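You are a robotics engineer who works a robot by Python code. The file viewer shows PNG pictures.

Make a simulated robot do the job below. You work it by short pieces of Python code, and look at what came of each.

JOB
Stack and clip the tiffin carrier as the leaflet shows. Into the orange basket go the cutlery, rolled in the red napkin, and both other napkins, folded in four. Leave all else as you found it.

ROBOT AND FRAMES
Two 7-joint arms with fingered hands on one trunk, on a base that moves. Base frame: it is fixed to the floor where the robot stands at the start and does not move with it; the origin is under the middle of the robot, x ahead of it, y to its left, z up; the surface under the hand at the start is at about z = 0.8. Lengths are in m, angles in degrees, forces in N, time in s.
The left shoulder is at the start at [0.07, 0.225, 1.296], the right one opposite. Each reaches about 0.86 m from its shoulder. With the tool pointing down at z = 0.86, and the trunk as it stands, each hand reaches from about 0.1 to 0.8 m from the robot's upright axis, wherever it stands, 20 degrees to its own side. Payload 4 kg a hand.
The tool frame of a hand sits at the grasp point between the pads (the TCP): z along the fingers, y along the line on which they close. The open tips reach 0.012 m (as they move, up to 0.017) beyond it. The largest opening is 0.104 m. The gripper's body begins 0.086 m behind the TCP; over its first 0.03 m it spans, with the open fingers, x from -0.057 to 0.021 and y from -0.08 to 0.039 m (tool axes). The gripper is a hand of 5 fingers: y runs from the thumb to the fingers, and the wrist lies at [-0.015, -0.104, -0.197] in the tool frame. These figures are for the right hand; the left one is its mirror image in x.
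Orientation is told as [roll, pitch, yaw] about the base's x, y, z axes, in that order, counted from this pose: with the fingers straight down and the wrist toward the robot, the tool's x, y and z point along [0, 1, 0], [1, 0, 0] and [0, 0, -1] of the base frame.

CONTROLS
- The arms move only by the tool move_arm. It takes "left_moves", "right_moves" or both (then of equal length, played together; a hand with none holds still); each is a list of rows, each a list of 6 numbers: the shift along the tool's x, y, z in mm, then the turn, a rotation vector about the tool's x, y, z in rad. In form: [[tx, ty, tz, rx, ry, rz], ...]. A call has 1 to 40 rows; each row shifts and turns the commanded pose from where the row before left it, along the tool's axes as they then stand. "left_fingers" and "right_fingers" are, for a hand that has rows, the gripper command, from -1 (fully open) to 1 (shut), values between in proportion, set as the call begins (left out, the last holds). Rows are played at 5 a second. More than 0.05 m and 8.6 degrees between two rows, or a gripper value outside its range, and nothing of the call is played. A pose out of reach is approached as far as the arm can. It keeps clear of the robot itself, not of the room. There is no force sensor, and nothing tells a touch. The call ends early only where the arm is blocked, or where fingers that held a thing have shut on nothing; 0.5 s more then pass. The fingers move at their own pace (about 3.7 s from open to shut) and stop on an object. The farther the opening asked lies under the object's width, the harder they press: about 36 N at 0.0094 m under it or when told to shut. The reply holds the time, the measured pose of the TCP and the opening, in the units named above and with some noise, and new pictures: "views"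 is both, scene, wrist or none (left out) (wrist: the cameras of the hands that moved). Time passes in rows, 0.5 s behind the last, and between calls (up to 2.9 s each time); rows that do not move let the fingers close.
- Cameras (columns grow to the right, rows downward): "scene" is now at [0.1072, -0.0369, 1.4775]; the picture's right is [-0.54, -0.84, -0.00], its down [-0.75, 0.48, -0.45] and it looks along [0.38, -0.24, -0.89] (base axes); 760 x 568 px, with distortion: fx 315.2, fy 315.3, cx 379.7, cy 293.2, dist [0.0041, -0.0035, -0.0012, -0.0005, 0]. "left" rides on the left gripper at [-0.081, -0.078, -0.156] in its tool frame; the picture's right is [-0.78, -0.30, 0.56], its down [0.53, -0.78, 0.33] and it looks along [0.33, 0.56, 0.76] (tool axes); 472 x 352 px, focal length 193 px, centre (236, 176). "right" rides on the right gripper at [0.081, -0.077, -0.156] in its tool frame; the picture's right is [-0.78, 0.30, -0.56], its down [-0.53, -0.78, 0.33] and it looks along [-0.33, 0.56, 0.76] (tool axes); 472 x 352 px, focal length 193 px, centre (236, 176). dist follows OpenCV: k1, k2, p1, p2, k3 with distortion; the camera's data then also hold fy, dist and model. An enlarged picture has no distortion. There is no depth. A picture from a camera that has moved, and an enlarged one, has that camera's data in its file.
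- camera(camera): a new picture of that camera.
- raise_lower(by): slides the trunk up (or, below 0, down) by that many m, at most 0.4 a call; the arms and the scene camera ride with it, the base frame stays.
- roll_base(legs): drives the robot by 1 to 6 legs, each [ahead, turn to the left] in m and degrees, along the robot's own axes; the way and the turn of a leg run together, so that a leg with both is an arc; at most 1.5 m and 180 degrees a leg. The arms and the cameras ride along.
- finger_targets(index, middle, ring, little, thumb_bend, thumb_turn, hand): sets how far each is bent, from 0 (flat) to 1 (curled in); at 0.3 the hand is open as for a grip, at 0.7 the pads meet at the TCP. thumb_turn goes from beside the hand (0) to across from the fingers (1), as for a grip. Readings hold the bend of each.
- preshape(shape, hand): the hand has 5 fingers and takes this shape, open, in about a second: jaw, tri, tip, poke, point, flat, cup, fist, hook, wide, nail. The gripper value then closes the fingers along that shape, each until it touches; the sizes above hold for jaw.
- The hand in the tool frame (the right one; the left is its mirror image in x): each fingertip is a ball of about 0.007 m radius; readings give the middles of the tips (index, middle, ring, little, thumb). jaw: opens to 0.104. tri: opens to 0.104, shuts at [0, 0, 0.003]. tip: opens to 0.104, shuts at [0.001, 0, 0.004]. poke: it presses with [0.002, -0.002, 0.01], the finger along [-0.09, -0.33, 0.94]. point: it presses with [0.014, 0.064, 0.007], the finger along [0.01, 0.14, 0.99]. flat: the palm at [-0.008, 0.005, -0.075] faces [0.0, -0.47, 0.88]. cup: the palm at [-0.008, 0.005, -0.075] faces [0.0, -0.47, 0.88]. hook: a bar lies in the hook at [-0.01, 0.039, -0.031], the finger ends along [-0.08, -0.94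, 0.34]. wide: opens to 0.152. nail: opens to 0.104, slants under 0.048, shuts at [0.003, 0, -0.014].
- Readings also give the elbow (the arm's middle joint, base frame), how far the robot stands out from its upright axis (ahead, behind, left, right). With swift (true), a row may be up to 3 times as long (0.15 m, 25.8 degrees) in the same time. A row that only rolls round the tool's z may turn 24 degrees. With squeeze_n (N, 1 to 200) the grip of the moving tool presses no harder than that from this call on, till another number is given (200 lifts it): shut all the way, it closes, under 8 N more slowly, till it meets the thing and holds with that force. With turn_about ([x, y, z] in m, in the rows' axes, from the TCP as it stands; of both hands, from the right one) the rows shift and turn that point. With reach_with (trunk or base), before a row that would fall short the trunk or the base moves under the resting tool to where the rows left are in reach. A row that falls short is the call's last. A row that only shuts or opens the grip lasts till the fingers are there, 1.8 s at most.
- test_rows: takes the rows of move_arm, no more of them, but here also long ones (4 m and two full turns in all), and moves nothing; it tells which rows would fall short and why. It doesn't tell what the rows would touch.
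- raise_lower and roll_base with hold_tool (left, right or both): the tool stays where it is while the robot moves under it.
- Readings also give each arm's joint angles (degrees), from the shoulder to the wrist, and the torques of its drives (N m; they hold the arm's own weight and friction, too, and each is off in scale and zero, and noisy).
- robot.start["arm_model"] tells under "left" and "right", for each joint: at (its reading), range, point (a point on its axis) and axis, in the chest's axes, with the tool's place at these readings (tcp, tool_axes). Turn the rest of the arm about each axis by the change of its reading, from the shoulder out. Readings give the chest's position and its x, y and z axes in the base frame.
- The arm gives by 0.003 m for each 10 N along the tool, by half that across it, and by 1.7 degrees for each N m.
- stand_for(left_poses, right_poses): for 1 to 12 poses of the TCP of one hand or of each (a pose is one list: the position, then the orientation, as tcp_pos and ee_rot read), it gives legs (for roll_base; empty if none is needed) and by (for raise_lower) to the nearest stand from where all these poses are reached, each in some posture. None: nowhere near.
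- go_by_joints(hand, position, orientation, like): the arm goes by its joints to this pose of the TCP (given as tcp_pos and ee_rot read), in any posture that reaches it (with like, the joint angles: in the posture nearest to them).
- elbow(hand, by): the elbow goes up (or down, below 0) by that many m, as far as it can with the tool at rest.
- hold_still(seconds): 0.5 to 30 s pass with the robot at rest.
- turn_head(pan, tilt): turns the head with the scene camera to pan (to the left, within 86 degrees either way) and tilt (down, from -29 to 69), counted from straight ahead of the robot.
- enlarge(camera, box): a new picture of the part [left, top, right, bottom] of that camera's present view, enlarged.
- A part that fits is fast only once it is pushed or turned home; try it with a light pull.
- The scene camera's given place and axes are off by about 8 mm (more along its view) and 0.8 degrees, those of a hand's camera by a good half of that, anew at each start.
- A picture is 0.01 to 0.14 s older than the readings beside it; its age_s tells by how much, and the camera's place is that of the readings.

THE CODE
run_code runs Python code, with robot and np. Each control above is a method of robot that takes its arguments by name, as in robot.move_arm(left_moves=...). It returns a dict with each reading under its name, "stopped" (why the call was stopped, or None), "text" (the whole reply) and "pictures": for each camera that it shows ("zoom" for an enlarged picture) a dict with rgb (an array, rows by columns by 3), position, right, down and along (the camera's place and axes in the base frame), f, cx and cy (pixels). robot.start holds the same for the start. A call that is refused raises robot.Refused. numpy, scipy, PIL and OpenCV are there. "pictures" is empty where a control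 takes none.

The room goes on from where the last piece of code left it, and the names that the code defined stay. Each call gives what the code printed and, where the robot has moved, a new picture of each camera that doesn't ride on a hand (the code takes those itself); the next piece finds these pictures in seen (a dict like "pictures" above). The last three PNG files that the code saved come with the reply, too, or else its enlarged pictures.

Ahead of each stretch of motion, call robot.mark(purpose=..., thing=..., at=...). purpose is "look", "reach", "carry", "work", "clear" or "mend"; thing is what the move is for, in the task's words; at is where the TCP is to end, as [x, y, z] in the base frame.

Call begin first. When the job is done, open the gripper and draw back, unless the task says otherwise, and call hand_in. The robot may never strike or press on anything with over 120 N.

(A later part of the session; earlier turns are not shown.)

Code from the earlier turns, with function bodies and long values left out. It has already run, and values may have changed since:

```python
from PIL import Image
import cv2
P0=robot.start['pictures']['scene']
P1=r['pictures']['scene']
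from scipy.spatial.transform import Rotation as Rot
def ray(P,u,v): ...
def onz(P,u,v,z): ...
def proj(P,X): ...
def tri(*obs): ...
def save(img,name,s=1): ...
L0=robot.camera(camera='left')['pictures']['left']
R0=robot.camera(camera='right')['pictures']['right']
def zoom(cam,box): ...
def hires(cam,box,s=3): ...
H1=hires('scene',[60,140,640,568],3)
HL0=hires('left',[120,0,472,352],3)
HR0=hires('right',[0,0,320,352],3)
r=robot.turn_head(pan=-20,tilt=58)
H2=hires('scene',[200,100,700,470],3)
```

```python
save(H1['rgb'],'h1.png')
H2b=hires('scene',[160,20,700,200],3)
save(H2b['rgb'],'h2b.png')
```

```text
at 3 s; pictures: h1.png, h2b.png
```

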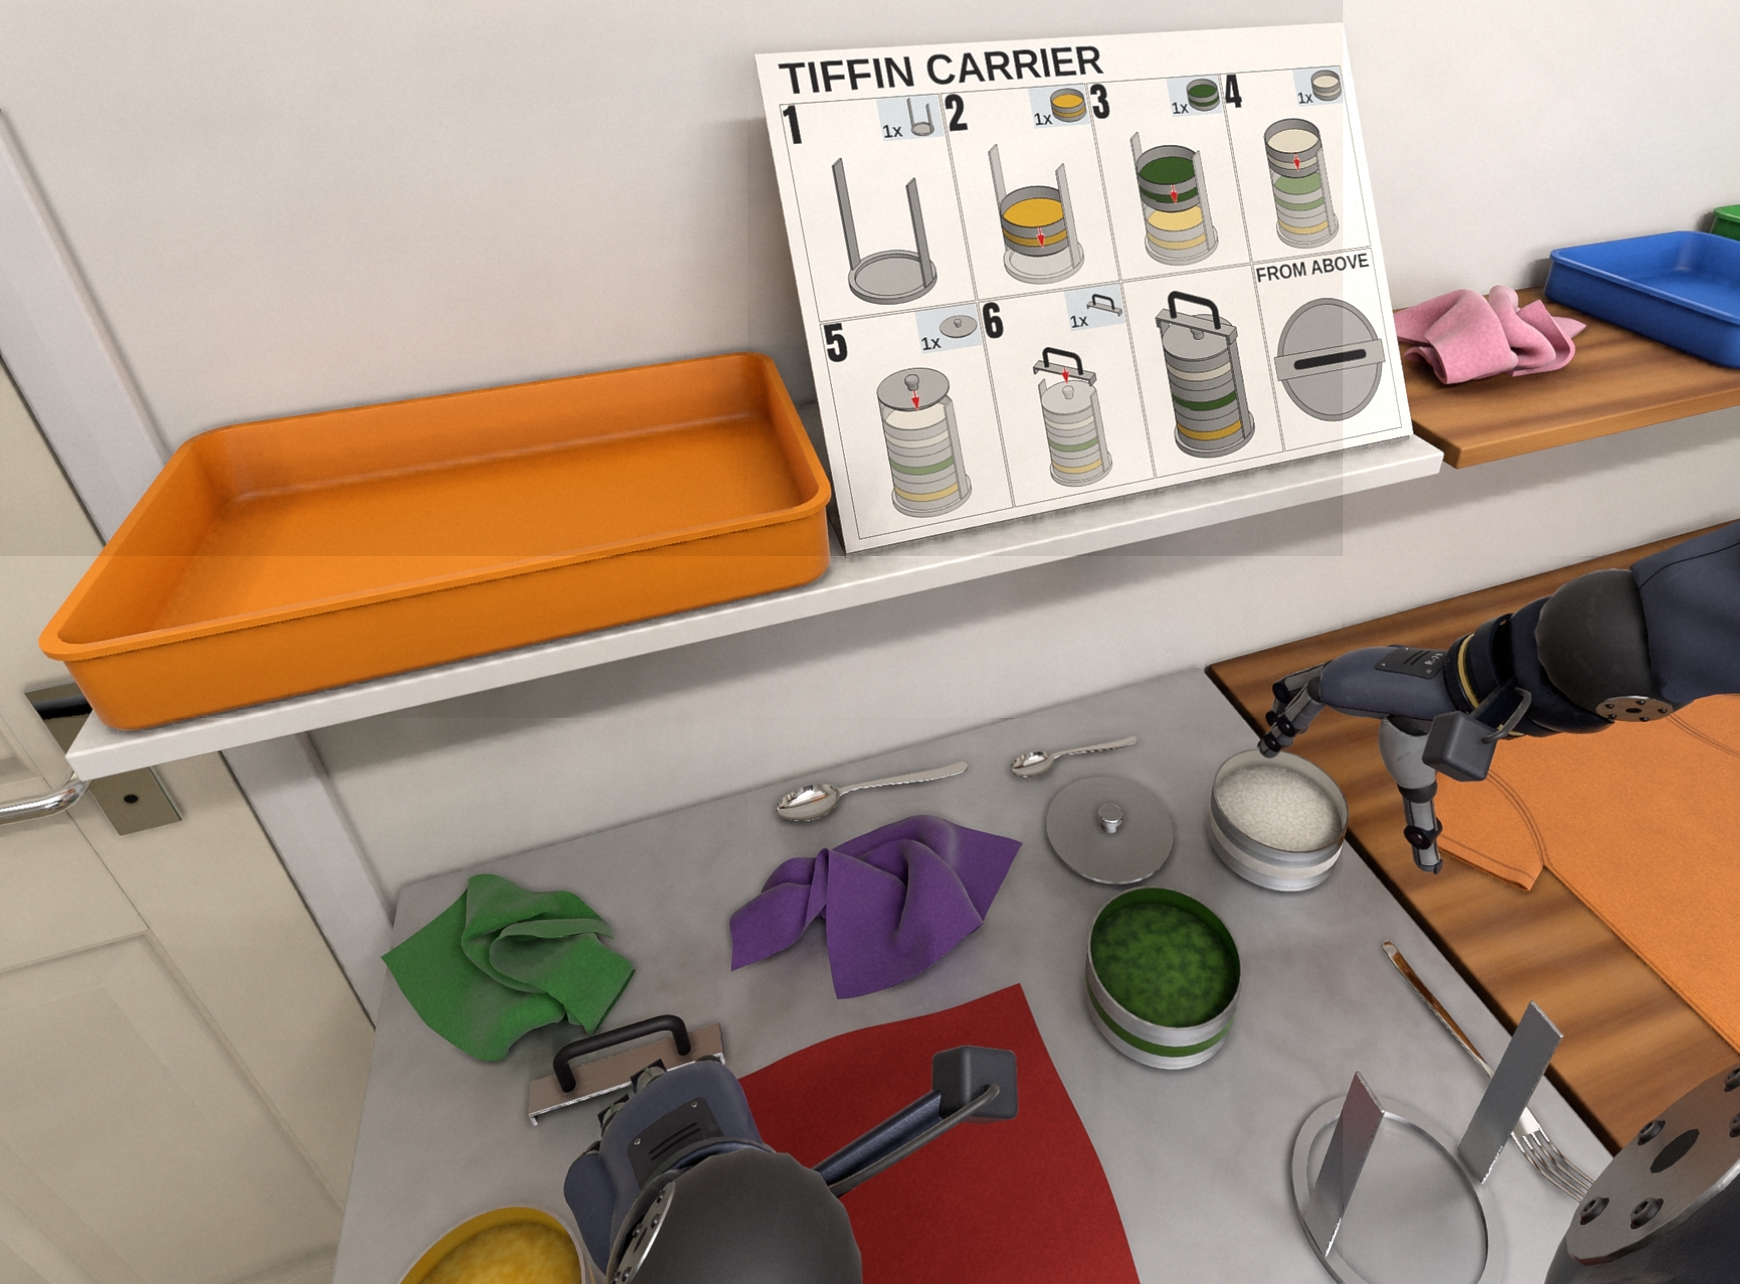

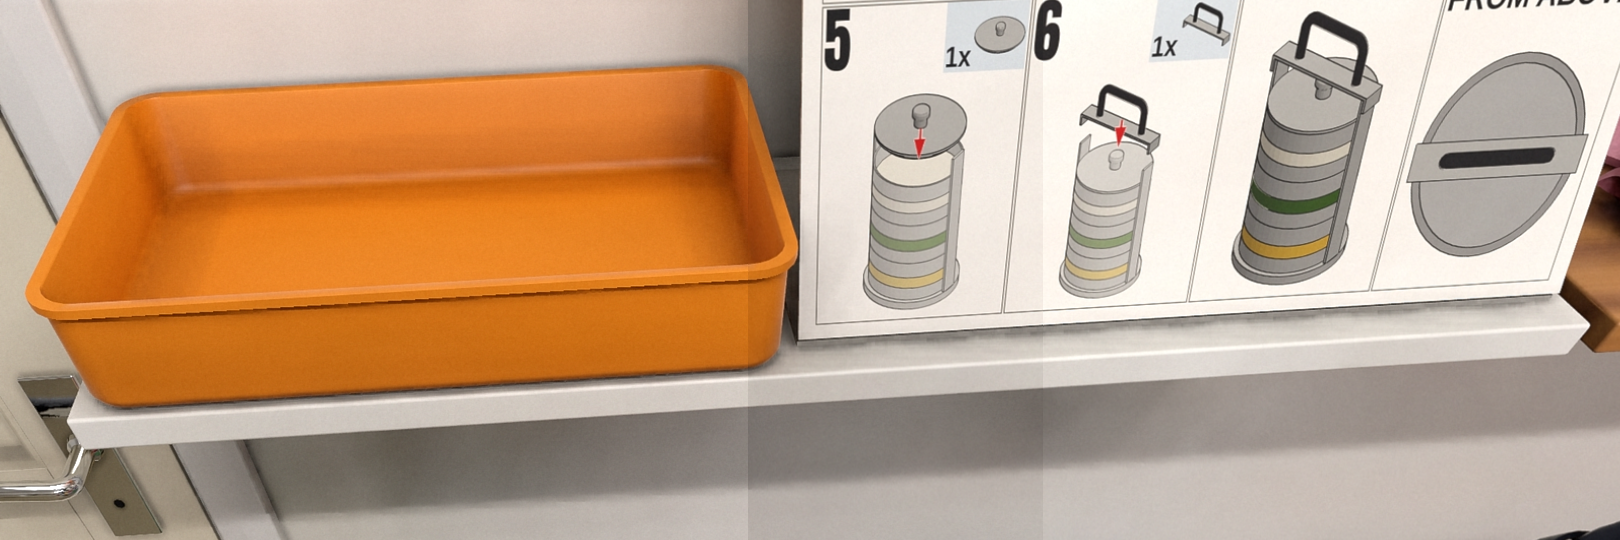

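```python
from scipy.optimize import least_squares
CAL={'scene':np.zeros(6),'left':np.zeros(6),'right':np.zeros(6)}
def cor(P,cam,c=None):
    c=CAL[cam] if c is None else c
    A=np.stack([P['right'],P['down'],P['along']],1)
    U,_,Vt=np.linalg.svd(A); A=U@Vt
    Q=dict(P); Q['position']=np.array(P['position'])+A@c[:3]
    B=A@Rot.from_rotvec(c[3:]).as_matrix()
    Q['right'],Q['down'],Q['along']=B[:,0],B[:,1],B[:,2]
    return Q
def fproj(P,X):
    d=np.asarray(X)-P['position']; z=d@P['along']
    return np.array([P['cx']+P['f']*(d@P['right'])/z,P['cy']+P['f']*(d@P['down'])/z])
PICS={'H1':(H1,'scene'),'H2':(H2,'scene'),'H2b':(H2b,'scene'),'HL0':(HL0,'left'),'HR0':(HR0,'right')}
OBS={
'pur_r':{'H2':(777,465),'HL0':(907,96),'HR0':(549,373),'H1':(1022,843)},
'pur_l':{'H2':(496,514),'HL0':(473,355),'HR0':(226,81),'H1':(731,970)},
'pur_n':{'H2':(583,556),'HL0':(594,362),'HR0':(242,196),'H1':(837,998)},
'pur_p':{'H2':(592,430),'HL0':(567,194),'HR0':(411,131),'H1':(828,848)},
'red_fr':{'H2':(748,577),'HL0':(895,296),'HR0':(362,393),'H1':(1020,983)},
'red_nl':{'H2':(420,979),'HL0':(468,998)},
'grn_l':{'H2':(209,443),'HL0':(218,391),'H1':(382,958)},
'grn_r':{'H2':(414,495),'HL0':(385,369),'H1':(635,971)},
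'sp_end':{'H2':(740,386),'HL0':(796,22),'HR0':(613,305),'H1':(968,766)},
'knob':{'H2':(872,454),'HR0':(621,445),'H1':(1110,812)},
'fork_end':{'H2':(1113,621),'HR0':(617,792),'H1':(1386,941)},
'upR_base_far':{'H2':(1111,787),'HR0':(355,976),'H1':(1458,1151)},
'upL_top_far':{'H2':(1056,699),'H1':(1357,1072)},
'upR_top_far':{'H2':(1257,686),'H1':(1534,1003)},
'upL_top_near':{'H2':(1069,730),'H1':(1384,1111)},
'upR_top_near':{'H2':(1275,716),'H1':(1562,1036)},
'leaf_bl':{'H2':(679,101),'H1':(847,552)},
'leaf_br':{'H2':(1438,55),'H1':(1412,435)},
'shelf_r':{'H2':(1468,85),'H1':(1442,453)},
'shelf_l':{'H2b':(67,421),'H1':(66,755)},
}
PLANE={'pur_r':0.002,'pur_l':0.002,'red_fr':0.002,'red_nl':0.002,'grn_l':0.002}
KNOWN={}
def bundle(verbose=True,zprior=None):
    names=list(OBS); cams=['scene','left','right']
    X0=[tri(*[(cor(*PICS[k]),*uv) for k,uv in OBS[n].items()])[0] for n in names]
    x0=np.concatenate([np.concatenate([CAL[c] for c in cams]),[0.81],np.ravel(X0)])
    sig={'scene':[.004,.004,.008,.008,.008,.008],'left':[.0025,.0025,.004,.005,.005,.005],'right':[.0025,.0025,.004,.005,.005,.005]}
    def res(x,rep=False):
        C={c:x[6*i:6*i+6] for i,c in enumerate(cams)}; zt=x[18]; X=x[19:].reshape(-1,3)
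        Q={k:cor(P,c,C[c]) for k,(P,c) in PICS.items()}
        out=[]
        for n,Xn in zip(names,X):
            rr=[]
            for k,uv in OBS[n].items():
                e=fproj(Q[k],Xn)-uv; s=np.hypot(1.2,0.0006*Q[k]['f']/np.linalg.norm(Xn-Q[k]['position']))
                out+=list(e/s); rr.append(f'{k}:{np.linalg.norm(e):.1f}')
            if n in PLANE: out.append((Xn[2]-zt-PLANE[n])/0.001)
            if n in KNOWN: out+=list((Xn-KNOWN[n][0])/KNOWN[n][1])
            if rep: print(n,Xn,' '.join(rr))
        for c in cams: out+=list(C[c]/sig[c])
        if zprior: out.append((zt-zprior[0])/zprior[1])
        return np.array(out)
    s=least_squares(res,x0,loss='soft_l1',f_scale=2,x_scale=0.01)
    for i,c in enumerate(cams): CAL[c]=s.x[6*i:6*i+6]
    cov=np.linalg.inv(s.jac.T@s.jac)
    if verbose: res(s.x,True)
    print(CAL,'zt',s.x[18],'+-',np.sqrt(cov[18,18]))
    return dict(zip(names,s.x[19:].reshape(-1,3))),s.x[18]
PT,ZT=bundle()
```

```text
pur_r [ 0.5622 -0.4177  0.8021] H2:0.6 HL0:0.2 HR0:0.5 H1:0.5
pur_l [ 0.6024 -0.154   0.8022] H2:0.9 HL0:0.6 HR0:0.0 H1:0.9
pur_n [ 0.5342 -0.2122  0.8011] H2:1.6 HL0:0.5 HR0:0.1 H1:0.7
pur_p [ 0.6284 -0.2579  0.8445] H2:1.2 HL0:1.7 HR0:0.9 H1:0.9
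red_fr [ 0.4611 -0.3356  0.8022] H2:0.5 HL0:0.1 HR0:0.3 H1:0.3
red_nl [0.2501 0.0215 0.8023] H2:0.4 HL0:0.3
grn_l [0.7773 0.0734 0.8023] H2:0.2 HL0:0.3 H1:0.2
grn_r [ 0.6464 -0.0911  0.804 ] H2:0.7 HL0:0.4 H1:0.8
sp_end [ 0.6614 -0.4281  0.8057] H2:0.3 HL0:0.5 HR0:0.6 H1:0.9
knob [ 0.5259 -0.4884  0.8281] H2:0.8 HR0:0.8 H1:0.7
fork_end [ 0.313  -0.5919  0.8122] H2:0.5 HR0:0.8 H1:0.8
upR_base_far [ 0.1968 -0.5012  0.8082] H2:0.1 HR0:0.0 H1:0.1
upL_top_far [ 0.232  -0.3842  0.9819] H2:0.9 H1:0.8
upR_top_far [ 0.1961 -0.4978  0.9844] H2:0.8 H1:0.7
upL_top_near [ 0.2114 -0.3753  0.9874] H2:0.1 H1:0.1
upR_top_near [ 0.1759 -0.4818  0.9973] H2:0.1 H1:0.1
leaf_bl [ 0.5548 -0.2637  1.1928] H2:0.3 H1:0.4
leaf_br [ 0.4256 -0.6515  1.2069] H2:0.5 H1:0.6
shelf_r [ 0.4031 -0.6533  1.2021] H2:0.1 H1:0.1
shelf_l [0.6409 0.1198 1.1836] H2b:0.3 H1:0.3
{'scene': array([-0.0025,  0.001 , -0.0124,  0.0019, -0.0043,  0.0086]), 'left': array([-0.0009, -0.0011, -0.0009,  0.0024, -0.0013, -0.0018]), 'right': array([-0.0006,  0.0025,  0.    , -0.0072, -0.0005, -0.0041])} zt 0.8002113183528093 +- 0.00445369634996324
at 3 s; pictures: none, as the robot has not moved
```

```python
def C_(k): return cor(*PICS[k])
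a=onz(C_('H2'),222,390,ZT);b=onz(C_('H2'),1013,335,ZT);c=onz(C_('H2'),280,1035,ZT);d=onz(C_('H2'),960,967,ZT)
print(a,b,c,d,np.degrees(np.arctan2(*(a-b)[:2])),np.degrees(np.arctan2(*(c-d)[:2])))
TH=np.radians(-15.0)
RT=Rot.from_euler('z',TH).as_matrix()
def T2B(p): return RT@np.array(p,float)
def B2T(p): return RT.T@np.array(p,float)
for n in PT: print(n,B2T(PT[n]))
print([B2T(x) for x in (a,b,c,d)])
def ortho(P,z,xr=(0.18,0.82),yr=(-0.58,0.3),res=0.0007,grid=0.05,name=None,marks=None):
    H=int((xr[1]-xr[0])/res);W=int((yr[1]-yr[0])/res)
    xs=xr[1]-np.arange(H)*res; ys=yr[1]-np.arange(W)*res
    X,Y=np.meshgrid(xs,ys,indexing='ij')
    pts=np.stack([X,Y,np.full_like(X,z)],-1)@RT.T-P['position']
    zc=pts@P['along']; zc=np.where(zc>1e-3,zc,1e-3)
    u=P['cx']+P['f']*(pts@P['right'])/zc; v=P['cy']+P['f']*(pts@P['down'])/zc
    im=cv2.remap(P['rgb'],u.astype(np.float32),v.astype(np.float32),cv2.INTER_LINEAR)
    raw=im.copy()
    if grid:
        ov=im.copy()
        for x in np.arange(np.ceil(xr[0]/grid)*grid,xr[1],grid):
            r_=int(round((xr[1]-x)/res)); cv2.line(ov,(0,r_),(W,r_),(0,255,255),1); cv2.putText(im,f'{x:.2f}',(2,r_-2),0,0.45,(255,255,0),1);cv2.putText(ov,f'{x:.2f}',(2,r_-2),0,0.45,(255,255,0),1)
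        for y in np.arange(np.ceil(yr[0]/grid)*grid,yr[1],grid):
            c_=int(round((yr[1]-y)/res)); cv2.line(ov,(c_,0),(c_,H),(0,255,255),1); cv2.putText(im,f'{y:.2f}',(c_+2,12),0,0.45,(255,255,0),1);cv2.putText(ov,f'{y:.2f}',(c_+2,12),0,0.45,(255,255,0),1)
        im=cv2.addWeighted(im,0.7,ov,0.3,0)
    for m in (marks or []):
        cv2.drawMarker(im,(int((yr[1]-m[1])/res),int((xr[1]-m[0])/res)),(255,255,255),cv2.MARKER_CROSS,12,1)
    if name: save(im,name)
    return raw
ortho(C_('H2'),ZT,name='o.png');
def circ_fit(obs,z=None,R=None):
    # obs: list of (P,[(u,v),...]); fit horizontal circle
    p0=np.mean([onz(P,*uv,z or 0.84) for P,l in obs for uv in l],0)
    def res(x):
        zz=z if z is not None else x[2]; rr=R if R is not None else x[3]
        return np.array([np.linalg.norm(onz(P,*uv,zz)[:2]-x[:2])-rr for P,l in obs for uv in l]+[1e-6*(x[2]-zz),1e-6*(x[3]-rr)])
    s=least_squares(res,[p0[0],p0[1],z or 0.84,R or 0.05])
    return B2T(s.x[:3]),s.x[3],np.abs(s.fun).max()
print('green rim',circ_fit([(C_('H2'),[(820,573),(880,522),(966,594),(905,645),(840,620),(940,542)]),(C_('HR0'),[(313,505),(418,425),(541,530),(445,622),(345,585),(500,452)])]))
print('white rim',circ_fit([(C_('H2'),[(983,465),(1035,423),(1127,488),(1078,529),(1010,505),(1100,445)]),(C_('HR0'),[(656,610),(716,541),(690,688),(770,575)])]))
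print('lid',circ_fit([(C_('H2'),[(805,462),(860,420),(934,478),(880,518),(825,500),(912,438)]),(C_('HR0'),[(538,440),(592,390),(677,472),(625,526),(562,500),(650,415)])]))
print('yellow rim',circ_fit([(C_('H2'),[(217,715),(303,633),(370,685),(275,771),(240,660)]),(C_('HL0'),[(280,561),(338,620),(222,605),(320,690)])]))
```

```text
[0.8429 0.0498 0.8002] [ 0.6296 -0.7242  0.8002] [0.2496 0.1187 0.8002] [ 0.1283 -0.3278  0.8002] 15.410323067698364 15.20027685478871
pur_r [ 0.6511 -0.258   0.8021]
pur_l [0.6217 0.0071 0.8022]
pur_n [ 0.5709 -0.0667  0.8011]
pur_p [ 0.6737 -0.0865  0.8445]
red_fr [ 0.5323 -0.2048  0.8022]
red_nl [0.236  0.0855 0.8023]
grn_l [0.7318 0.272  0.8023]
grn_r [0.6479 0.0793 0.804 ]
sp_end [ 0.7497 -0.2423  0.8057]
knob [ 0.6344 -0.3356  0.8281]
fork_end [ 0.4556 -0.4907  0.8122]
upR_base_far [ 0.3198 -0.4332  0.8082]
upL_top_far [ 0.3235 -0.3111  0.9819]
upR_top_far [ 0.3182 -0.4301  0.9844]
upL_top_near [ 0.3013 -0.3078  0.9874]
upR_top_near [ 0.2946 -0.4198  0.9973]
leaf_bl [ 0.6041 -0.1111  1.1928]
leaf_br [ 0.5798 -0.5191  1.2069]
shelf_r [ 0.5584 -0.5267  1.2021]
shelf_l [0.5881 0.2816 1.1836]
[array([0.8013, 0.2662, 0.8002]), array([ 0.7956, -0.5365,  0.8002]), array([0.2104, 0.1792, 0.8002]), array([ 0.2088, -0.2834,  0.8002])]
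green rim (array([ 0.4869, -0.3012,  0.8543]), np.float64(0.056864708828370934), np.float64(0.002275141346531784))
white rim (array([ 0.5817, -0.4748,  0.8477]), np.float64(0.05805307831990176), np.float64(0.002006884725253677))
lid (array([ 0.6338, -0.3371,  0.8102]), np.float64(0.05764228189329918), np.float64(0.001341731976422414))
yellow rim (array([0.429 , 0.1668, 0.8559]), np.float64(0.055777505145632), np.float64(0.0010489704004251546))
at 3 s; pictures: o.png
```

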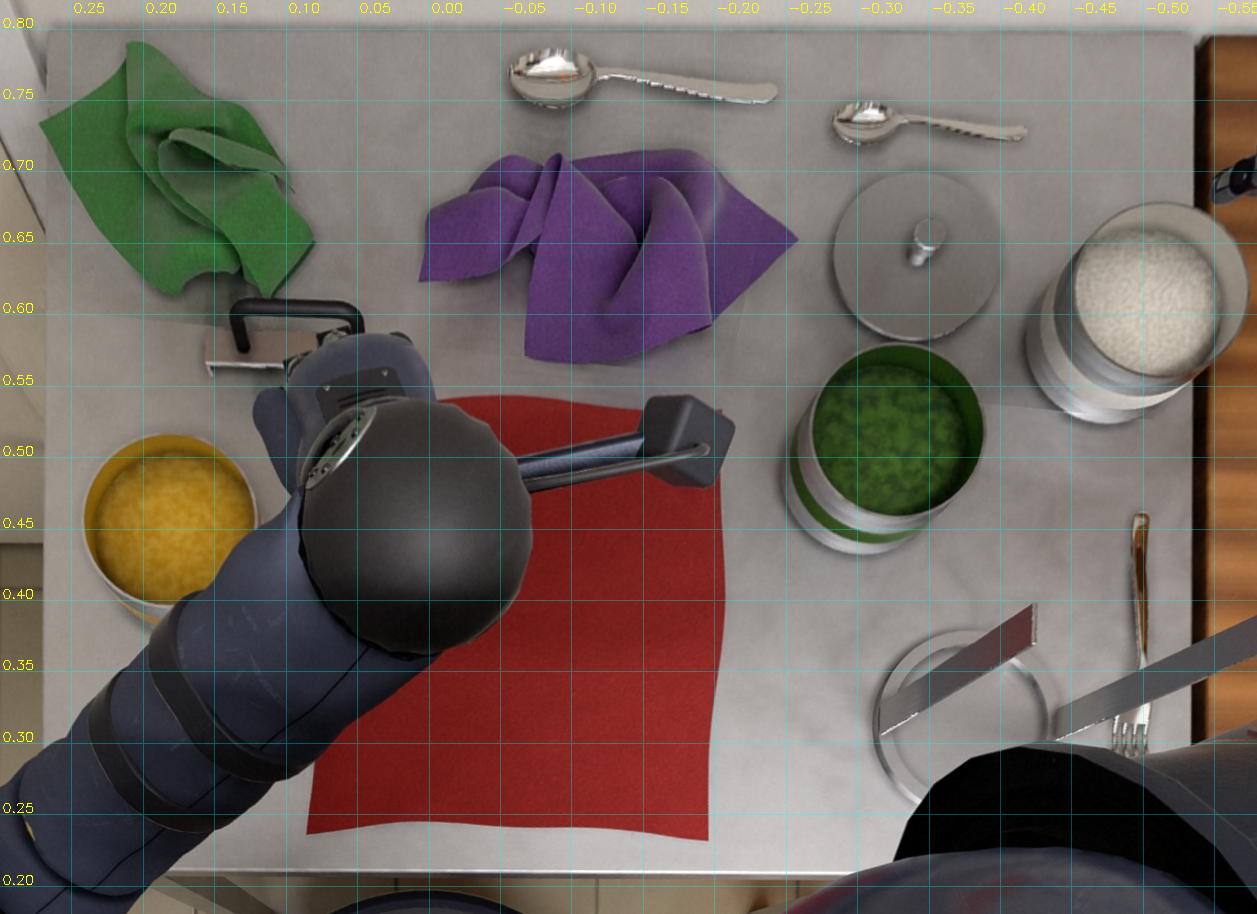

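```python
TH=np.radians(-15.3); RT=Rot.from_euler('z',TH).as_matrix()
R0m=np.array([[0,1,0],[1,0,0],[0,0,-1]],float).T
def rpy2R(e): return Rot.from_euler('xyz',e,degrees=True).as_matrix()@R0m
def R2rpy(R): return Rot.from_matrix(R@R0m.T).as_euler('xyz',degrees=True)
AM=robot.start['arm_model']
def fk(h,q):
    m=AM[h]; R=np.eye(3); t=np.zeros(3); pts=[]
    for i in range(7):
        ax=np.array(m['axis'][i]); ax/=np.linalg.norm(ax); p=np.array(m['point'][i])
        pts.append(R@p+t)
        Ri=Rot.from_rotvec(ax*np.radians(q[i]-m['at'][i])).as_matrix()
        t=R@(p-Ri@p)+t; R=R@Ri
    return R@np.array(m['tcp'])+t, R@np.array(m['tool_axes']).T, np.array(pts)
for h in ('left','right'):
    p,R,pts=fk(h,AM[h]['at']); print(h,p,np.linalg.norm(pts[3]-pts[1]),np.linalg.norm(pts[5]-pts[3]), R.T@(pts[5]-p), R.T@np.array(AM[h]['axis'][6]))
S=robot.hold_still(seconds=0.5) if False else r
def tp(p,yaw=0,pitch=0,roll=0):
    """pose in table frame -> [pos, rpy] in base frame"""
    R=RT@rpy2R([roll,pitch,yaw]); return list(map(float,T2B(p)))+list(map(float,R2rpy(R)))
poses=[tp([0.429,0.167,0.84],30),tp([0.429,0.167,0.95],30),tp([0.312,-0.371,1.05]),tp([0.312,-0.371,0.845]),tp([0.582,-0.475,0.84]),tp([0.634,-0.336,0.82]),tp([0.75,-0.17,0.81]),tp([0.4,-0.49,0.81],90)]
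print(robot.stand_for(right_poses=poses))
for p in poses: print(robot.stand_for(right_poses=[p])['text'])
```

```text
left [ 0.3652 -0.0739 -0.3137] 0.3305753469331916 0.3106282826788314 [ 0.015  -0.1044 -0.1973] [-0.     -0.6018 -0.7986]
right [ 0.339  -0.5073 -0.2764] 0.33063558489672584 0.31069274211027204 [-0.015  -0.1044 -0.1972] [0.0001 0.6018 0.7986]
{'stopped': None, 'text': 'legs: [[0.0, 15.0]]\nby: -0.2', 'legs': [[0.0, 15.0]], 'by': -0.2, 'pictures': {}}
legs: []
by: -0.2
legs: []
by: -0.1
legs: []
by: 0.1
legs: []
by: 0.0
legs: []
by: -0.1
legs: []
by: 0.0
legs: [[0.0, 15.0]]
by: -0.1
legs: [[0.0, -90.0], [0.075, 0.0], [0.0, 90.0]]
by: 0.0
at 3 s; pictures: scene
```

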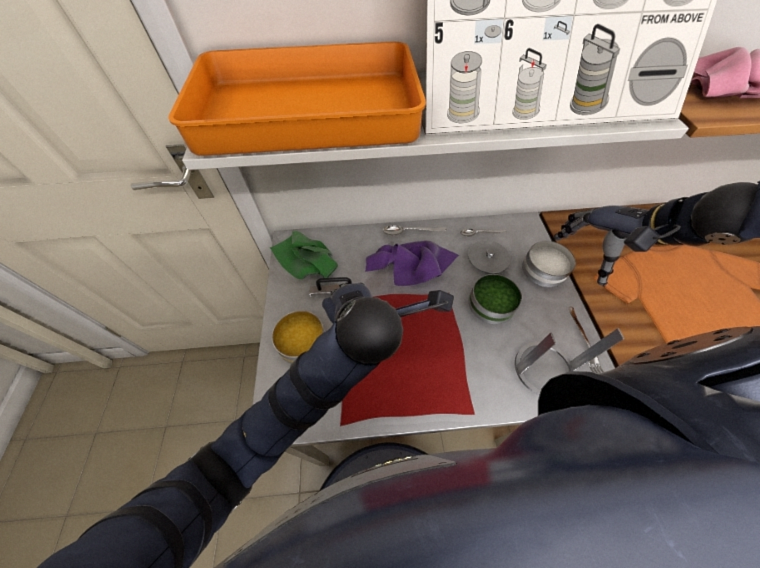

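```python
def jac(h,q):
    m=AM[h]; R=np.eye(3); t=np.zeros(3); pts=[];axs=[]
    for i in range(7):
        ax=np.array(m['axis'][i]); ax=ax/np.linalg.norm(ax); p=np.array(m['point'][i])
        pts.append(R@p+t); axs.append(R@ax)
        a=np.radians(q[i]-m['at'][i]); K=np.array([[0,-ax[2],ax[1]],[ax[2],0,-ax[0]],[-ax[1],ax[0],0]])
        Ri=np.eye(3)+np.sin(a)*K+(1-np.cos(a))*K@K
        t=R@(p-Ri@p)+t; R=R@Ri
    P=R@np.array(m['tcp'])+t; Rt=R@np.array(m['tool_axes']).T
    pts=np.array(pts);axs=np.array(axs)
    J=np.vstack([np.cross(axs,P-pts).T,axs.T])
    return P,Rt,J,pts
def ik(h,p,R,q0,it=60):
    lo,hi=np.array(AM[h]['range']).T; q=np.array(q0,float)
    for k in range(it):
        P,Rt,J,pts=jac(h,q)
        e=np.r_[p-P,0.3*Rot.from_matrix(R@Rt.T).as_rotvec()]
        if np.linalg.norm(e)<2e-4: return q,True,pts
        J=J.copy();J[3:]*=0.3
        for _ in range(3):
            dq=J.T@np.linalg.solve(J@J.T+1e-4*np.eye(6),e)
            bad=((q<=lo+1e-6)&(dq<0))|((q>=hi-1e-6)&(dq>0))
            if not bad.any(): break
            J[:,bad]=0
        dq=np.degrees(dq); dq*=min(1,20/max(np.abs(dq).max(),1e-9)); q=np.clip(q+dq,lo,hi)
    return q,False,pts
rng=np.random.default_rng(0)
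def sols(h,pT,e,heading=0,dz=0,base=(0,0),n=25):
    Rb=Rot.from_euler('z',heading,degrees=True).as_matrix()
    p=Rb.T@(T2B(pT)-np.array([base[0],base[1],1.296+dz])); R=Rb.T@RT@rpy2R(e)
    lo,hi=np.array(AM[h]['range']).T; out=[]
    for k in range(n):
        q,ok,pts=ik(h,p,R,rng.uniform(lo*0.7,hi*0.8),40)
        if ok: out.append((min((q-lo).min(),(hi-q).min()),q,pts[3]))
    out.sort(key=lambda a:-a[0]); return out
tests=[('yel',[0.429,0.167,0.84],[0,0,30]),('top',[0.312,-0.371,1.05],[0,0,0]),('bot',[0.312,-0.371,0.845],[0,0,0]),('white',[0.582,-0.475,0.84],[0,0,0]),('handle',[0.568,0.1,0.845],[0,0,0]),('spoon',[0.76,-0.15,0.81],[0,0,0]),('fork',[0.37,-0.49,0.81],[0,0,90]),('fork-',[0.37,-0.49,0.81],[0,0,-90])]
for hd,dz in ((0,0),(0,0.08),(-15.3,0)):
    print('heading',hd,'dz',dz)
    for n,p,e in tests:
        s=sols('right',p,e,hd,dz,n=14)
        print('  ',n,len(s),(round(s[0][0]),np.round(s[0][1]),s[0][2]) if s else None)
```

```text
heading 0 dz 0
   yel 6 (13, array([  82.,    3., -131.,   97., -151.,   59.,  -65.]), array([ 0.3955, -0.2273, -0.0575]))
   top 0 None
   bot 10 (18, array([-27., 100., -60., 126., -43., -51., 145.]), array([ 0.0967, -0.5529,  0.0303]))
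   white 13 (67, array([  5.,  80., -41.,  77.,  70., -16.,  23.]), array([ 0.0906, -0.5473, -0.0692]))
   handle 10 (36, array([ 43.,  16., -68.,  82.,   9., -79.,  77.]), array([ 0.2936, -0.2956, -0.2328]))
   spoon 11 (45, array([ 52.,  31., -66.,  47.,  38., -40.,  45.]), array([ 0.3039, -0.38  , -0.1744]))
   fork 9 (58, array([ -7.,  86., -54.,  68., -19.,  57.,  39.]), array([ 0.0773, -0.553 , -0.0381]))
   fork- 13 (30, array([-17.,   8.,  40., 107., -17., -85.,  70.]), array([-0.0108, -0.2849, -0.3148]))
heading 0 dz 0.08
   yel 6 (34, array([ 27.,  11., -71.,  84.,  -3., -62.,  60.]), array([ 0.2225, -0.2672, -0.2901]))
   top 12 (1, array([  95.,   23.,  126.,  143.,  -46.,  -99., -158.]), array([ 0.3682, -0.3667,  0.0127]))
   bot 8 (14, array([  45.,   -6.,  133.,  112.,    4.,  -95., -120.]), array([ 0.2937, -0.2035, -0.2423]))
   white 12 (60, array([  1.,  62., -26.,  62.,  73., -20.,  -1.]), array([ 0.0898, -0.511 , -0.1642]))
   handle 10 (35, array([ 42.,  12., -76.,  68.,   7., -67.,  84.]), array([ 0.2915, -0.277 , -0.2397]))
   spoon 0 None
   fork 12 (47, array([ 15.,  72., -80.,  49., -15.,  60.,  32.]), array([ 0.1049, -0.5325, -0.1154]))
   fork- 7 (35, array([-19.,  12.,  32.,  92., -17., -75.,  82.]), array([-0.0178, -0.3038, -0.3087]))
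heading -15.3 dz 0
   yel 5 (16, array([ 21.,  -7., -59.,  85.,  -5., -70.,  33.]), array([ 0.1948, -0.1664, -0.3004]))
   top 0 None
   bot 12 (19, array([-16.,  88., -45., 125., -13., -37.,  99.]), array([ 0.0766, -0.5541, -0.0276]))
   white 10 (67, array([ 24.,  50., -26.,  69.,  55., -43.,  -1.]), array([ 0.1742, -0.4709, -0.1944]))
   handle 11 (21, array([ 59.,  -2., -93.,  65.,  24., -68.,  84.]), array([ 0.3524, -0.1924, -0.1686]))
   spoon 0 None
   fork 10 (51, array([ 42.,  71., -82.,  64., -45.,  64.,  56.]), array([ 0.155 , -0.5313, -0.0897]))
   fork- 13 (30, array([ 20.,  68., -59., 101.,  28., -85., 134.]), array([ 0.1271, -0.5237, -0.1289]))
at 3 s; pictures: none, as the robot has not moved
```

```python
for hd,dz,bx in ((0,0.14,0),(0,0.07,-0.08),(-15.3,0.07,-0.08)):
    print('heading',hd,'dz',dz,'bx',bx)
    for n,p,e in tests[:5]+[('lid',[0.634,-0.336,0.82],[0,0,0])]:
        s=sols('right',p,e,hd,dz,(bx,0),n=24)
        s=[x for x in s if x[1][2]<60]
        print('  ',n,len(s),[(round(x[0]),list(np.round(x[1]).astype(int).tolist())) for x in s[:2]])
```

```text
heading 0 dz 0.14 bx 0
   yel 11 [(30, [24, 7, -70, 71, -8, -52, 62]), (29, [51, 6, -114, 71, 9, -52, 98])]
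   top 13 [(8, [-34, -5, 59, 136, 46, -78, -28]), (8, [-40, 117, -55, 136, -47, -58, 159])]
   bot 16 [(34, [-18, 74, -64, 100, -47, -41, 138]), (31, [-30, 71, -48, 100, 133, 38, -47])]
   white 17 [(43, [17, 57, -53, 45, 115, -10, -34]), (43, [15, 56, -48, 45, 110, -11, -32])]
   handle 15 [(30, [40, 7, -77, 53, 4, -56, 87]), (30, [51, 7, -103, 53, 19, -54, 102])]
   lid 17 [(46, [24, 45, -53, 48, 41, -16, 34]), (46, [19, 40, -34, 48, 41, -21, 18])]
heading 0 dz 0.07 bx -0.08
   yel 13 [(28, [32, 5, -63, 70, 3, -56, 49]), (19, [21, -4, -41, 70, -7, -56, 31])]
   top 15 [(4, [-53, 36, 47, 140, 45, -66, 21]), (4, [-36, 22, 48, 140, 43, -81, 5])]
   bot 12 [(31, [-33, 8, 33, 111, 32, -50, -15]), (30, [-32, 7, 34, 111, 32, -50, -17])]
   white 9 [(45, [36, 60, -70, 47, 98, -16, -9]), (45, [19, 50, -22, 47, 69, -31, -14])]
   handle 10 [(27, [57, 4, -92, 45, 26, -53, 84]), (27, [54, 4, -86, 45, 22, -54, 81])]
   lid 14 [(42, [51, 46, -91, 44, 63, -16, 39]), (42, [27, 28, -4, 44, 30, -38, -4])]
heading -15.3 dz 0.07 bx -0.08
   yel 11 [(12, [44, -11, -84, 51, 15, -47, 52]), (11, [55, -12, -106, 51, 28, -42, 68])]
   top 20 [(9, [18, 95, -48, 135, -148, 45, -111]), (9, [26, 94, -57, 135, -147, 45, -112])]
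   bot 13 [(37, [-22, 42, -8, 107, 20, -42, 26]), (37, [-19, 49, -16, 107, 16, -40, 38])]
   white 16 [(22, [43, 23, 3, 24, 38, -38, -37]), (22, [46, 30, -36, 24, 68, -32, -28])]
   handle 0 []
   lid 0 []
at 3 s; pictures: none, as the robot has not moved
```

```python
from scipy.spatial.transform import Slerp
CMD={}; LAST={}
def sync(r,hands=('left','right')):
    for h in hands: CMD[h]=(np.array(r[h+'_tcp_pos']),rpy2R(r[h+'_ee_rot']))
def upd(r):
    LAST.update({k:v for k,v in r.items() if k not in('pictures',)}); return r
def W(p,yaw=0,pitch=0,roll=0,v=0.04,b=0.04,R=None):
    return dict(p=T2B(p),R=RT@(rpy2R([roll,pitch,yaw]) if R is None else R),v=v,b=b)
def dense(h,wps,start=None):
    p0,Rs=start or CMD[h]
    ps=[p0]+[w['p'] for w in wps]; Rr=Rot.from_matrix([Rs]+[w['R'] for w in wps]); n=len(wps)
    sl=Slerp(np.arange(n+1),Rr)
    L=[max(np.linalg.norm(ps[i+1]-ps[i]),1e-9) for i in range(n)]
    def lin(s):
        i=min(int(s),n-1); return ps[i]+(ps[i+1]-ps[i])*(s-i)
    ss=np.linspace(0,n,n*80+1); P=np.array([lin(s) for s in ss])
    for k in range(1,n):
        b=wps[k-1]['b']
        if b<=0: continue
        a1=min(b/L[k-1],0.5); a2=min(b/L[k],0.5)
        A,B,Cc=lin(k-a1),ps[k],lin(k+a2)
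        for j,s in enumerate(ss):
            if k-a1<s<k+a2:
                t=0.5*(s-(k-a1))/a1 if s<k else 0.5+0.5*(s-k)/a2
                P[j]=(1-t)**2*A+2*t*(1-t)*B+t*t*Cc
    V=np.array([wps[min(int(s),n-1)]['v'] for s in ss[:-1]])
    return ss,P,sl,V
def timing(ss,P,sl,V,w=7.5,acc=0.014):
    Rr=sl(ss); ds=np.linalg.norm(np.diff(P,axis=0),axis=1); da=np.degrees((Rr[:-1].inv()*Rr[1:]).magnitude())
    d=np.maximum(np.maximum(ds,da/w*V),1e-9)
    v=np.r_[0,np.minimum(V[:-1],V[1:]),0]
    for i in range(len(d)): v[i+1]=min(v[i+1],np.sqrt(v[i]**2+2*acc*d[i]))
    for i in range(len(d))[::-1]: v[i]=min(v[i],np.sqrt(v[i+1]**2+2*acc*d[i]))
    return np.r_[0,np.cumsum(d/np.maximum((v[:-1]+v[1:])/2,1e-6))]
def plan(paths,acc=0.014,w=7.5,same=False):
    D={h:dense(h,wp) for h,wp in paths.items()}; T={h:timing(*D[h],w=w,acc=acc) for h in D}
    if same and len(D)==2:
        t=np.r_[0,np.cumsum(np.maximum(np.diff(T['left']),np.diff(T['right'])))]; T={h:t for h in D}
    N=max(1,int(np.ceil(max(t[-1] for t in T.values())-0.2)))
    out={}
    for h in D:
        ss,P,sl,V=D[h]; tt=np.linspace(0,T[h][-1],N+1)[1:]
        s=np.interp(tt,T[h],ss); s[-1]=ss[-1]
        out[h]=[(np.array([np.interp(x,ss,P[:,k]) for k in range(3)]),sl(x).as_matrix()) for x in s]
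    return out
def torows(h,poses,start=None):
    p,R=start or CMD[h]; rows=[]
    for q,Q in poses:
        rows.append([float(x) for x in np.r_[R.T@(q-p)*1000,Rot.from_matrix(R.T@Q).as_rotvec()]]); p,R=q,Q
    return rows
def test(left=None,right=None,**kw):
    pl=plan({h:w for h,w in (('left',left),('right',right)) if w},**kw)
    a={}
    for h in pl:
        ps=pl[h]
        if len(ps)>40: ps=ps[1::2]+([ps[-1]] if len(ps)%2 else [])
        a[h+'_moves']=torows(h,ps)
    r=robot.test_rows(**a); print(len(list(pl.values())[0]),'rows:',r['text']); return r
def show(r=None,hands=('left','right')):
    r=r or LAST
    for h in hands:
        R=rpy2R(r[h+'_ee_rot']); p=np.array(r[h+'_tcp_pos'])
        print(h,'T',B2T(p),'rpy',np.round(R2rpy(RT.T@R),1),'err mm',np.round(B2T(p-CMD[h][0])*1000,1),'w',r[h+'_width'],'q',r[h+'_joint angles'],'elb',np.round(B2T(r[h+'_elbow']),2))
    print('t',r['time'],'chest z',r['chest position'][2],'stopped',r['stopped'])
def play(pl,lf=None,rf=None,pad=0,pre=0,quiet=False,**kw):
    pl={h:[CMD[h]]*pre+list(ps)+[ps[-1]]*pad for h,ps in pl.items()}
    N=len(list(pl.values())[0]); k=0
    while k<N:
        n=min(40,N-k); a={h+'_moves':torows(h,pl[h][k:k+n]) for h in pl}
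        if k==0:
            if lf is not None: a['left_fingers']=float(lf)
            if rf is not None: a['right_fingers']=float(rf)
        r=upd(robot.move_arm(**a,**kw))
        if r['stopped']:
            print('STOPPED',r['stopped']); sync(r,list(pl)); break
        for h in pl: CMD[h]=pl[h][k+n-1]
        k+=n
    if not quiet: show(r,list(pl))
    return r
def go(left=None,right=None,lf=None,rf=None,acc=0.014,w=7.5,same=False,**kw):
    return play(plan({h:x for h,x in (('left',left),('right',right)) if x},acc,w,same),lf,rf,**kw)
def grip(h,val,n=1,**kw):
    return play({h:[CMD[h]]*n},**{('lf' if h=='left' else 'rf'):val},**kw)
def mark(purpose,thing,p): robot.mark(purpose=purpose,thing=thing,at=[round(float(x),3) for x in T2B(p)])
mark('reach','yellow tin',[0.429,0.167,0.84])
r=upd(robot.raise_lower(by=0.14,hold_tool='right')); sync(r); show()
P3=robot.camera(camera='scene')['pictures']['scene']
H3=hires('scene',[170,90,700,460],3); save(H3['rgb'],'h3.png')
```

```text
left T [0.3724 0.0242 1.1218] rpy [ 0.1  0.1 15.3] err mm [0. 0. 0.] w 0.1035 q [23.4, -3.5, -64.6, 118.4, -15.1, -115.0, 57.3] elb [0.15 0.24 1.14]
right T [ 0.4612 -0.4001  1.0186] rpy [ 0.1  0.  15.3] err mm [0. 0. 0.] w 0.1037 q [58.6, 100.1, -108.5, 108.9, 19.6, -10.1, 67.5] elb [ 0.18 -0.52  1.45]
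t 5.3 chest z 1.4356 stopped None
at 5 s; pictures: scene, h3.png
```

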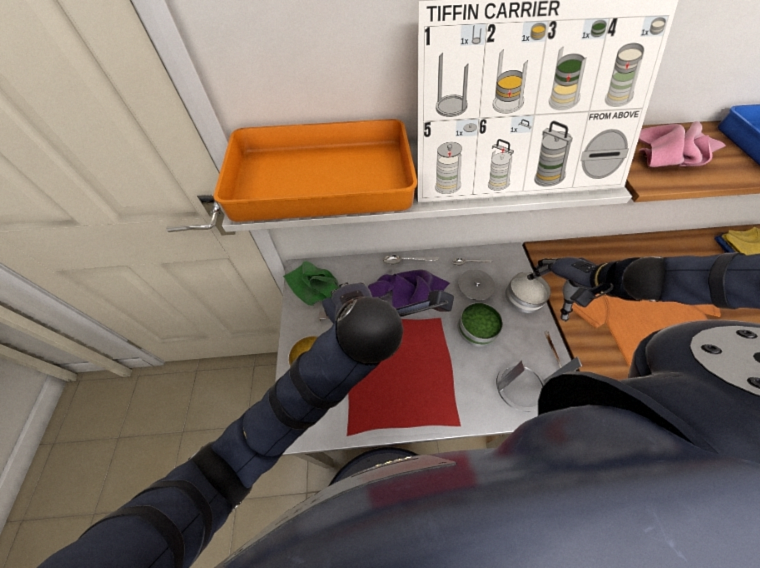

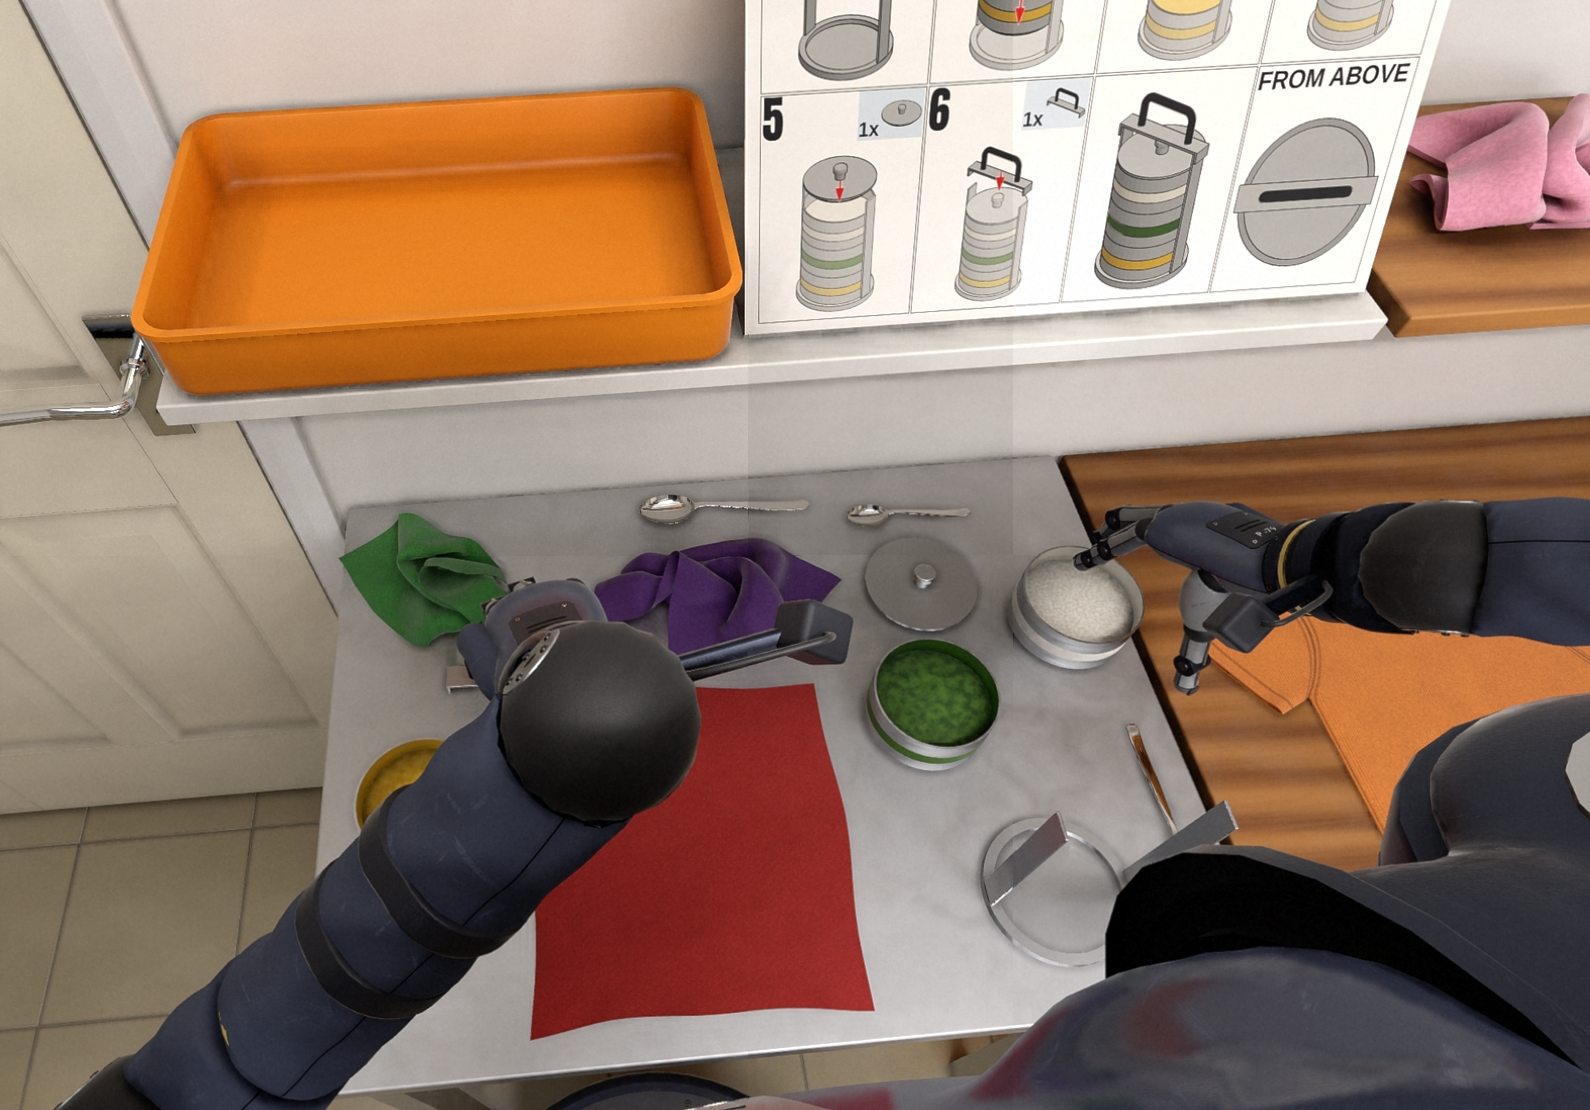

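```python
PICS['H3']=(H3,'scene')
for n,uv in dict(pur_r=(841,580),red_fr=(814,684),red_nl=(530,1039),grn_l=(339,558),sp_end=(809,505),knob=(924,571),fork_end=(1131,723),upL_top_far=(1059,812),upL_top_near=(1068,841),upR_top_far=(1226,801),upR_top_near=(1238,828),leaf_bl=(745,335),leaf_br=(1366,291),shelf_r=(1387,320),shelf_l=(156,405)).items(): OBS[n]['H3']=uv
OBS['red_nr']={'H2':(826,945),'H3':(875,1010)}; PLANE['red_nr']=0.002
PT,ZT=bundle(False)
for n in PT: print(n,B2T(PT[n]))
left=[W([0.30,0.42,1.08],yaw=15)]
right=[W([0.45,-0.2,1.02],yaw=20),W([0.429,0.167,0.94],yaw=30)]
test(left=left,right=right)
test(right=right+[W([0.429,0.167,0.84],yaw=30,roll=-6,b=0),W([0.429,0.167,0.9],yaw=30,roll=-6),W([0.40,-0.15,1.05],yaw=10,roll=-6),W([0.312,-0.365,1.05],roll=-6),W([0.312,-0.365,0.845],roll=-6)])
HL1=hires('left',[120,0,472,352],3); save(HL1['rgb'],'hl1.png')
```

```text
{'scene': array([-0.0006,  0.0011, -0.0131,  0.0037, -0.0074,  0.009 ]), 'left': array([-0.0013, -0.0016, -0.0008,  0.0029, -0.0024, -0.0027]), 'right': array([-0.    ,  0.002 ,  0.0004, -0.0056,  0.0002, -0.0046])} zt 0.8004078790390292 +- 0.003510335838824809
pur_r [ 0.6539 -0.2541  0.8023]
pur_l [0.623  0.0111 0.8025]
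pur_n [ 0.5725 -0.0632  0.8013]
pur_p [ 0.6755 -0.0824  0.8449]
red_fr [ 0.5346 -0.2017  0.8023]
red_nl [0.2365 0.0871 0.8025]
grn_l [0.732  0.2775 0.8025]
grn_r [0.6488 0.0835 0.8044]
sp_end [ 0.7526 -0.2378  0.806 ]
knob [ 0.6383 -0.332   0.828 ]
fork_end [ 0.46   -0.4887  0.8117]
upR_base_far [ 0.3236 -0.4316  0.808 ]
upL_top_far [ 0.3272 -0.3117  0.9786]
upR_top_far [ 0.3239 -0.4339  0.978 ]
upL_top_near [ 0.3041 -0.3075  0.986 ]
upR_top_near [ 0.3022 -0.4294  0.9841]
leaf_bl [ 0.5905 -0.105   1.2031]
leaf_br [ 0.5943 -0.5291  1.2   ]
shelf_r [ 0.5669 -0.5302  1.1988]
shelf_l [0.5725 0.2761 1.195 ]
red_nr [ 0.2334 -0.194   0.8024]
18 rows: every row is in reach
left fingertips at the last pose, as now bent (base frame): [[0.458, 0.32, 1.077], [0.459, 0.337, 1.076], [0.46, 0.354, 1.08], [0.457, 0.37, 1.099], [0.341, 0.327, 1.078]]
right fingertips at the last pose, as now bent (base frame): [[0.513, 0.068, 0.937], [0.518, 0.052, 0.936], [0.522, 0.035, 0.94], [0.524, 0.02, 0.959], [0.401, 0.032, 0.938]]
40 rows: right hand would fall short: row 13, 14, 15, 16, 17, 18, 19 (row 13: the arm would meet the other arm; short by 0.04 m and 1.0 degrees; another posture of the arm reaches the last pose; with reach_with the robot looks for a place from which the rows are in reach)
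right fingertips at the last pose, as now bent (base frame): [[0.262, -0.445, 0.842], [0.259, -0.461, 0.843], [0.254, -0.477, 0.849], [0.249, -0.489, 0.869], [0.148, -0.419, 0.844]]
at 5 s; pictures: scene, hl1.png
```

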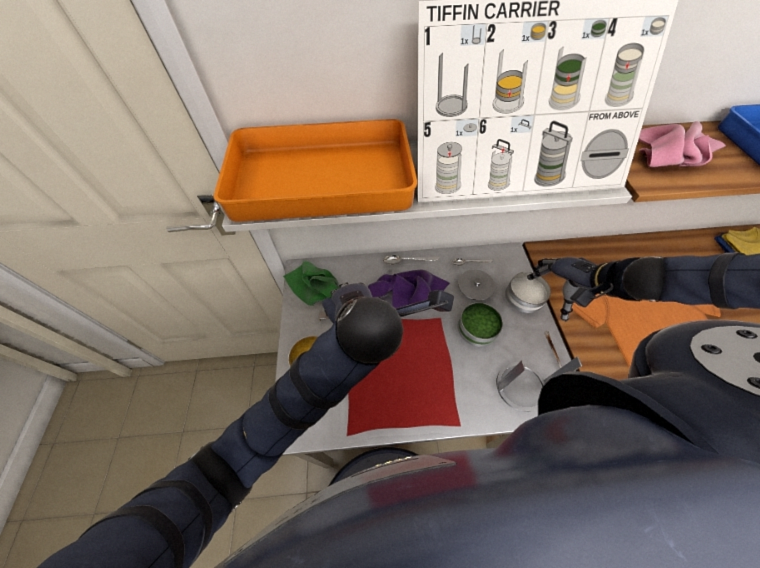

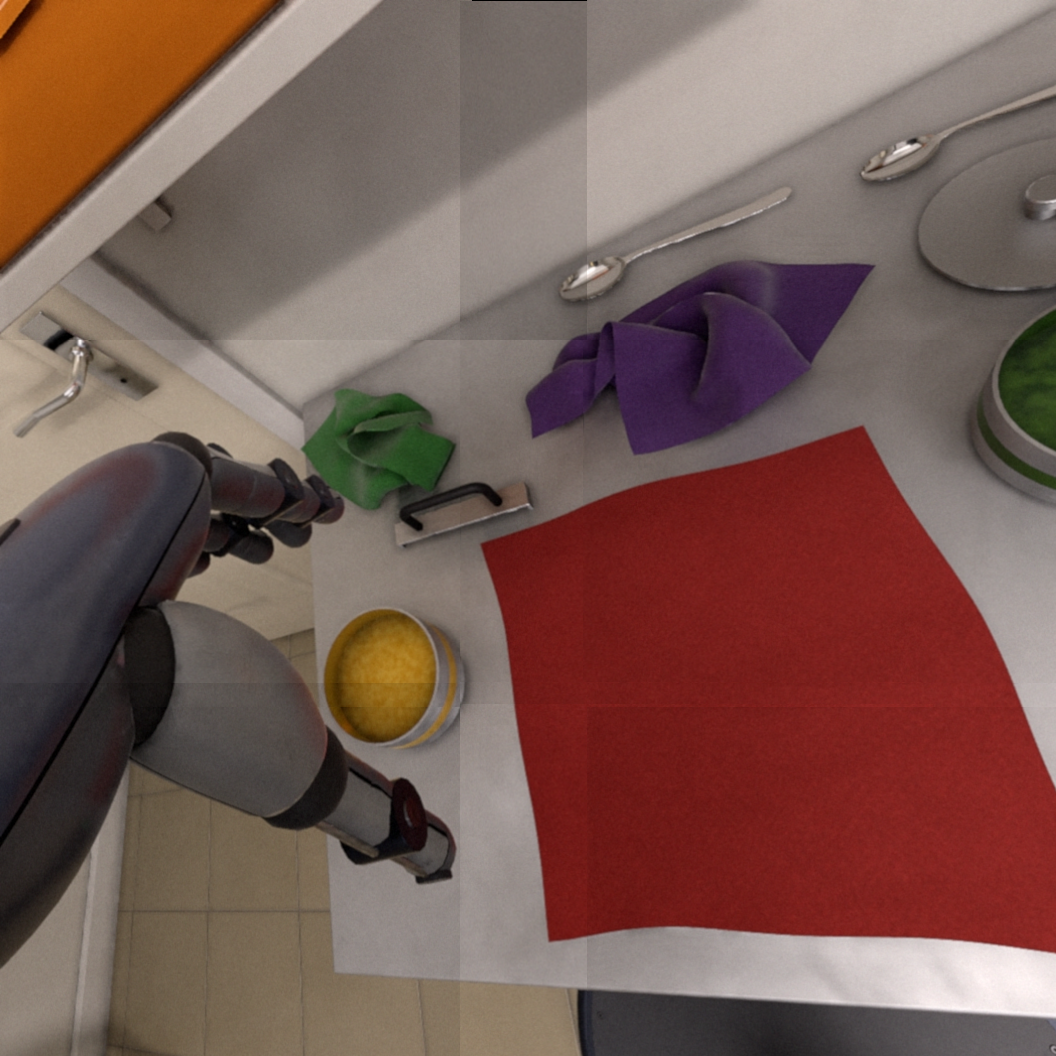

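```python
PICS['HL1']=(HL1,'left')
for n,uv in dict(pur_r=(875,265),pur_l=(533,437),pur_n=(635,455),pur_p=(611,321),red_fr=(863,425),red_nl=(549,941),grn_l=(302,449),grn_r=(456,444),sp_end=(792,191),knob=(1043,190)).items(): OBS[n]['HL1']=uv
OBS['red_fl']={'HL0':(408,485),'HL1':(481,544)}; PLANE['red_fl']=0.002
PT,ZT=bundle(False)
print('yellow rim',circ_fit([(C_('H2'),[(217,715),(303,633),(370,685),(275,771),(240,660)]),(C_('HL0'),[(280,561),(338,620),(222,605),(320,690)]),(C_('HL1'),[(323,678),(385,607),(440,670),(378,745),(342,628),(422,722)])]))
mark('reach','yellow tin',[0.429,0.169,0.835])
r=upd(robot.preshape(shape='wide',hand='right')); print(r['right_fingertips'],r['right_width'],r['right_bend'])
r=go(left=[W([0.30,0.42,1.08],yaw=15)],right=[W([0.45,-0.2,1.02],yaw=20,b=0.15),W([0.429,0.165,0.93],yaw=30,roll=-6)])
HR1=hires('right',[0,60,320,352],3); save(HR1['rgb'],'hr1.png')
```

```text
{'scene': array([-0.0011,  0.0011, -0.0132,  0.0037, -0.0076,  0.0088]), 'left': array([-0.0012, -0.0019, -0.0007,  0.0021, -0.0036, -0.0019]), 'right': array([-0.    ,  0.002 ,  0.0011, -0.0057,  0.0002, -0.0044])} zt 0.799372353103468 +- 0.0027970945149718585
yellow rim (array([0.4291, 0.1706, 0.8562]), np.float64(0.056234950551210444), np.float64(0.0010355258087904329))
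[[0.0063, 0.0824, -0.0128], [-0.011, 0.0818, -0.0126], [-0.0288, 0.0802, -0.0151], [-0.0438, 0.0718, -0.0307], [-0.0009, -0.0824, -0.0142]] 0.1485 [0.14, 0.17, 0.15, 0.08, 0.0, 1.0]
left T [0.2996 0.4206 1.0801] rpy [-0.1  0.1 14.8] err mm [-0.4  0.6  0.1] w 0.1035 q [-15.6, 72.9, -11.5, 131.5, 29.7, -56.2, 53.7] elb [-0.08  0.54  1.33]
right T [0.4291 0.1651 0.9302] rpy [-6.   0.3 29.7] err mm [0.1 0.1 0.2] w 0.1515 q [55.6, 9.6, -106.4, 87.8, 15.0, -70.1, 87.4] elb [ 0.39 -0.16  1.25]
t 10.3 chest z 1.4362 stopped None
at 10 s; pictures: scene, hr1.png
```

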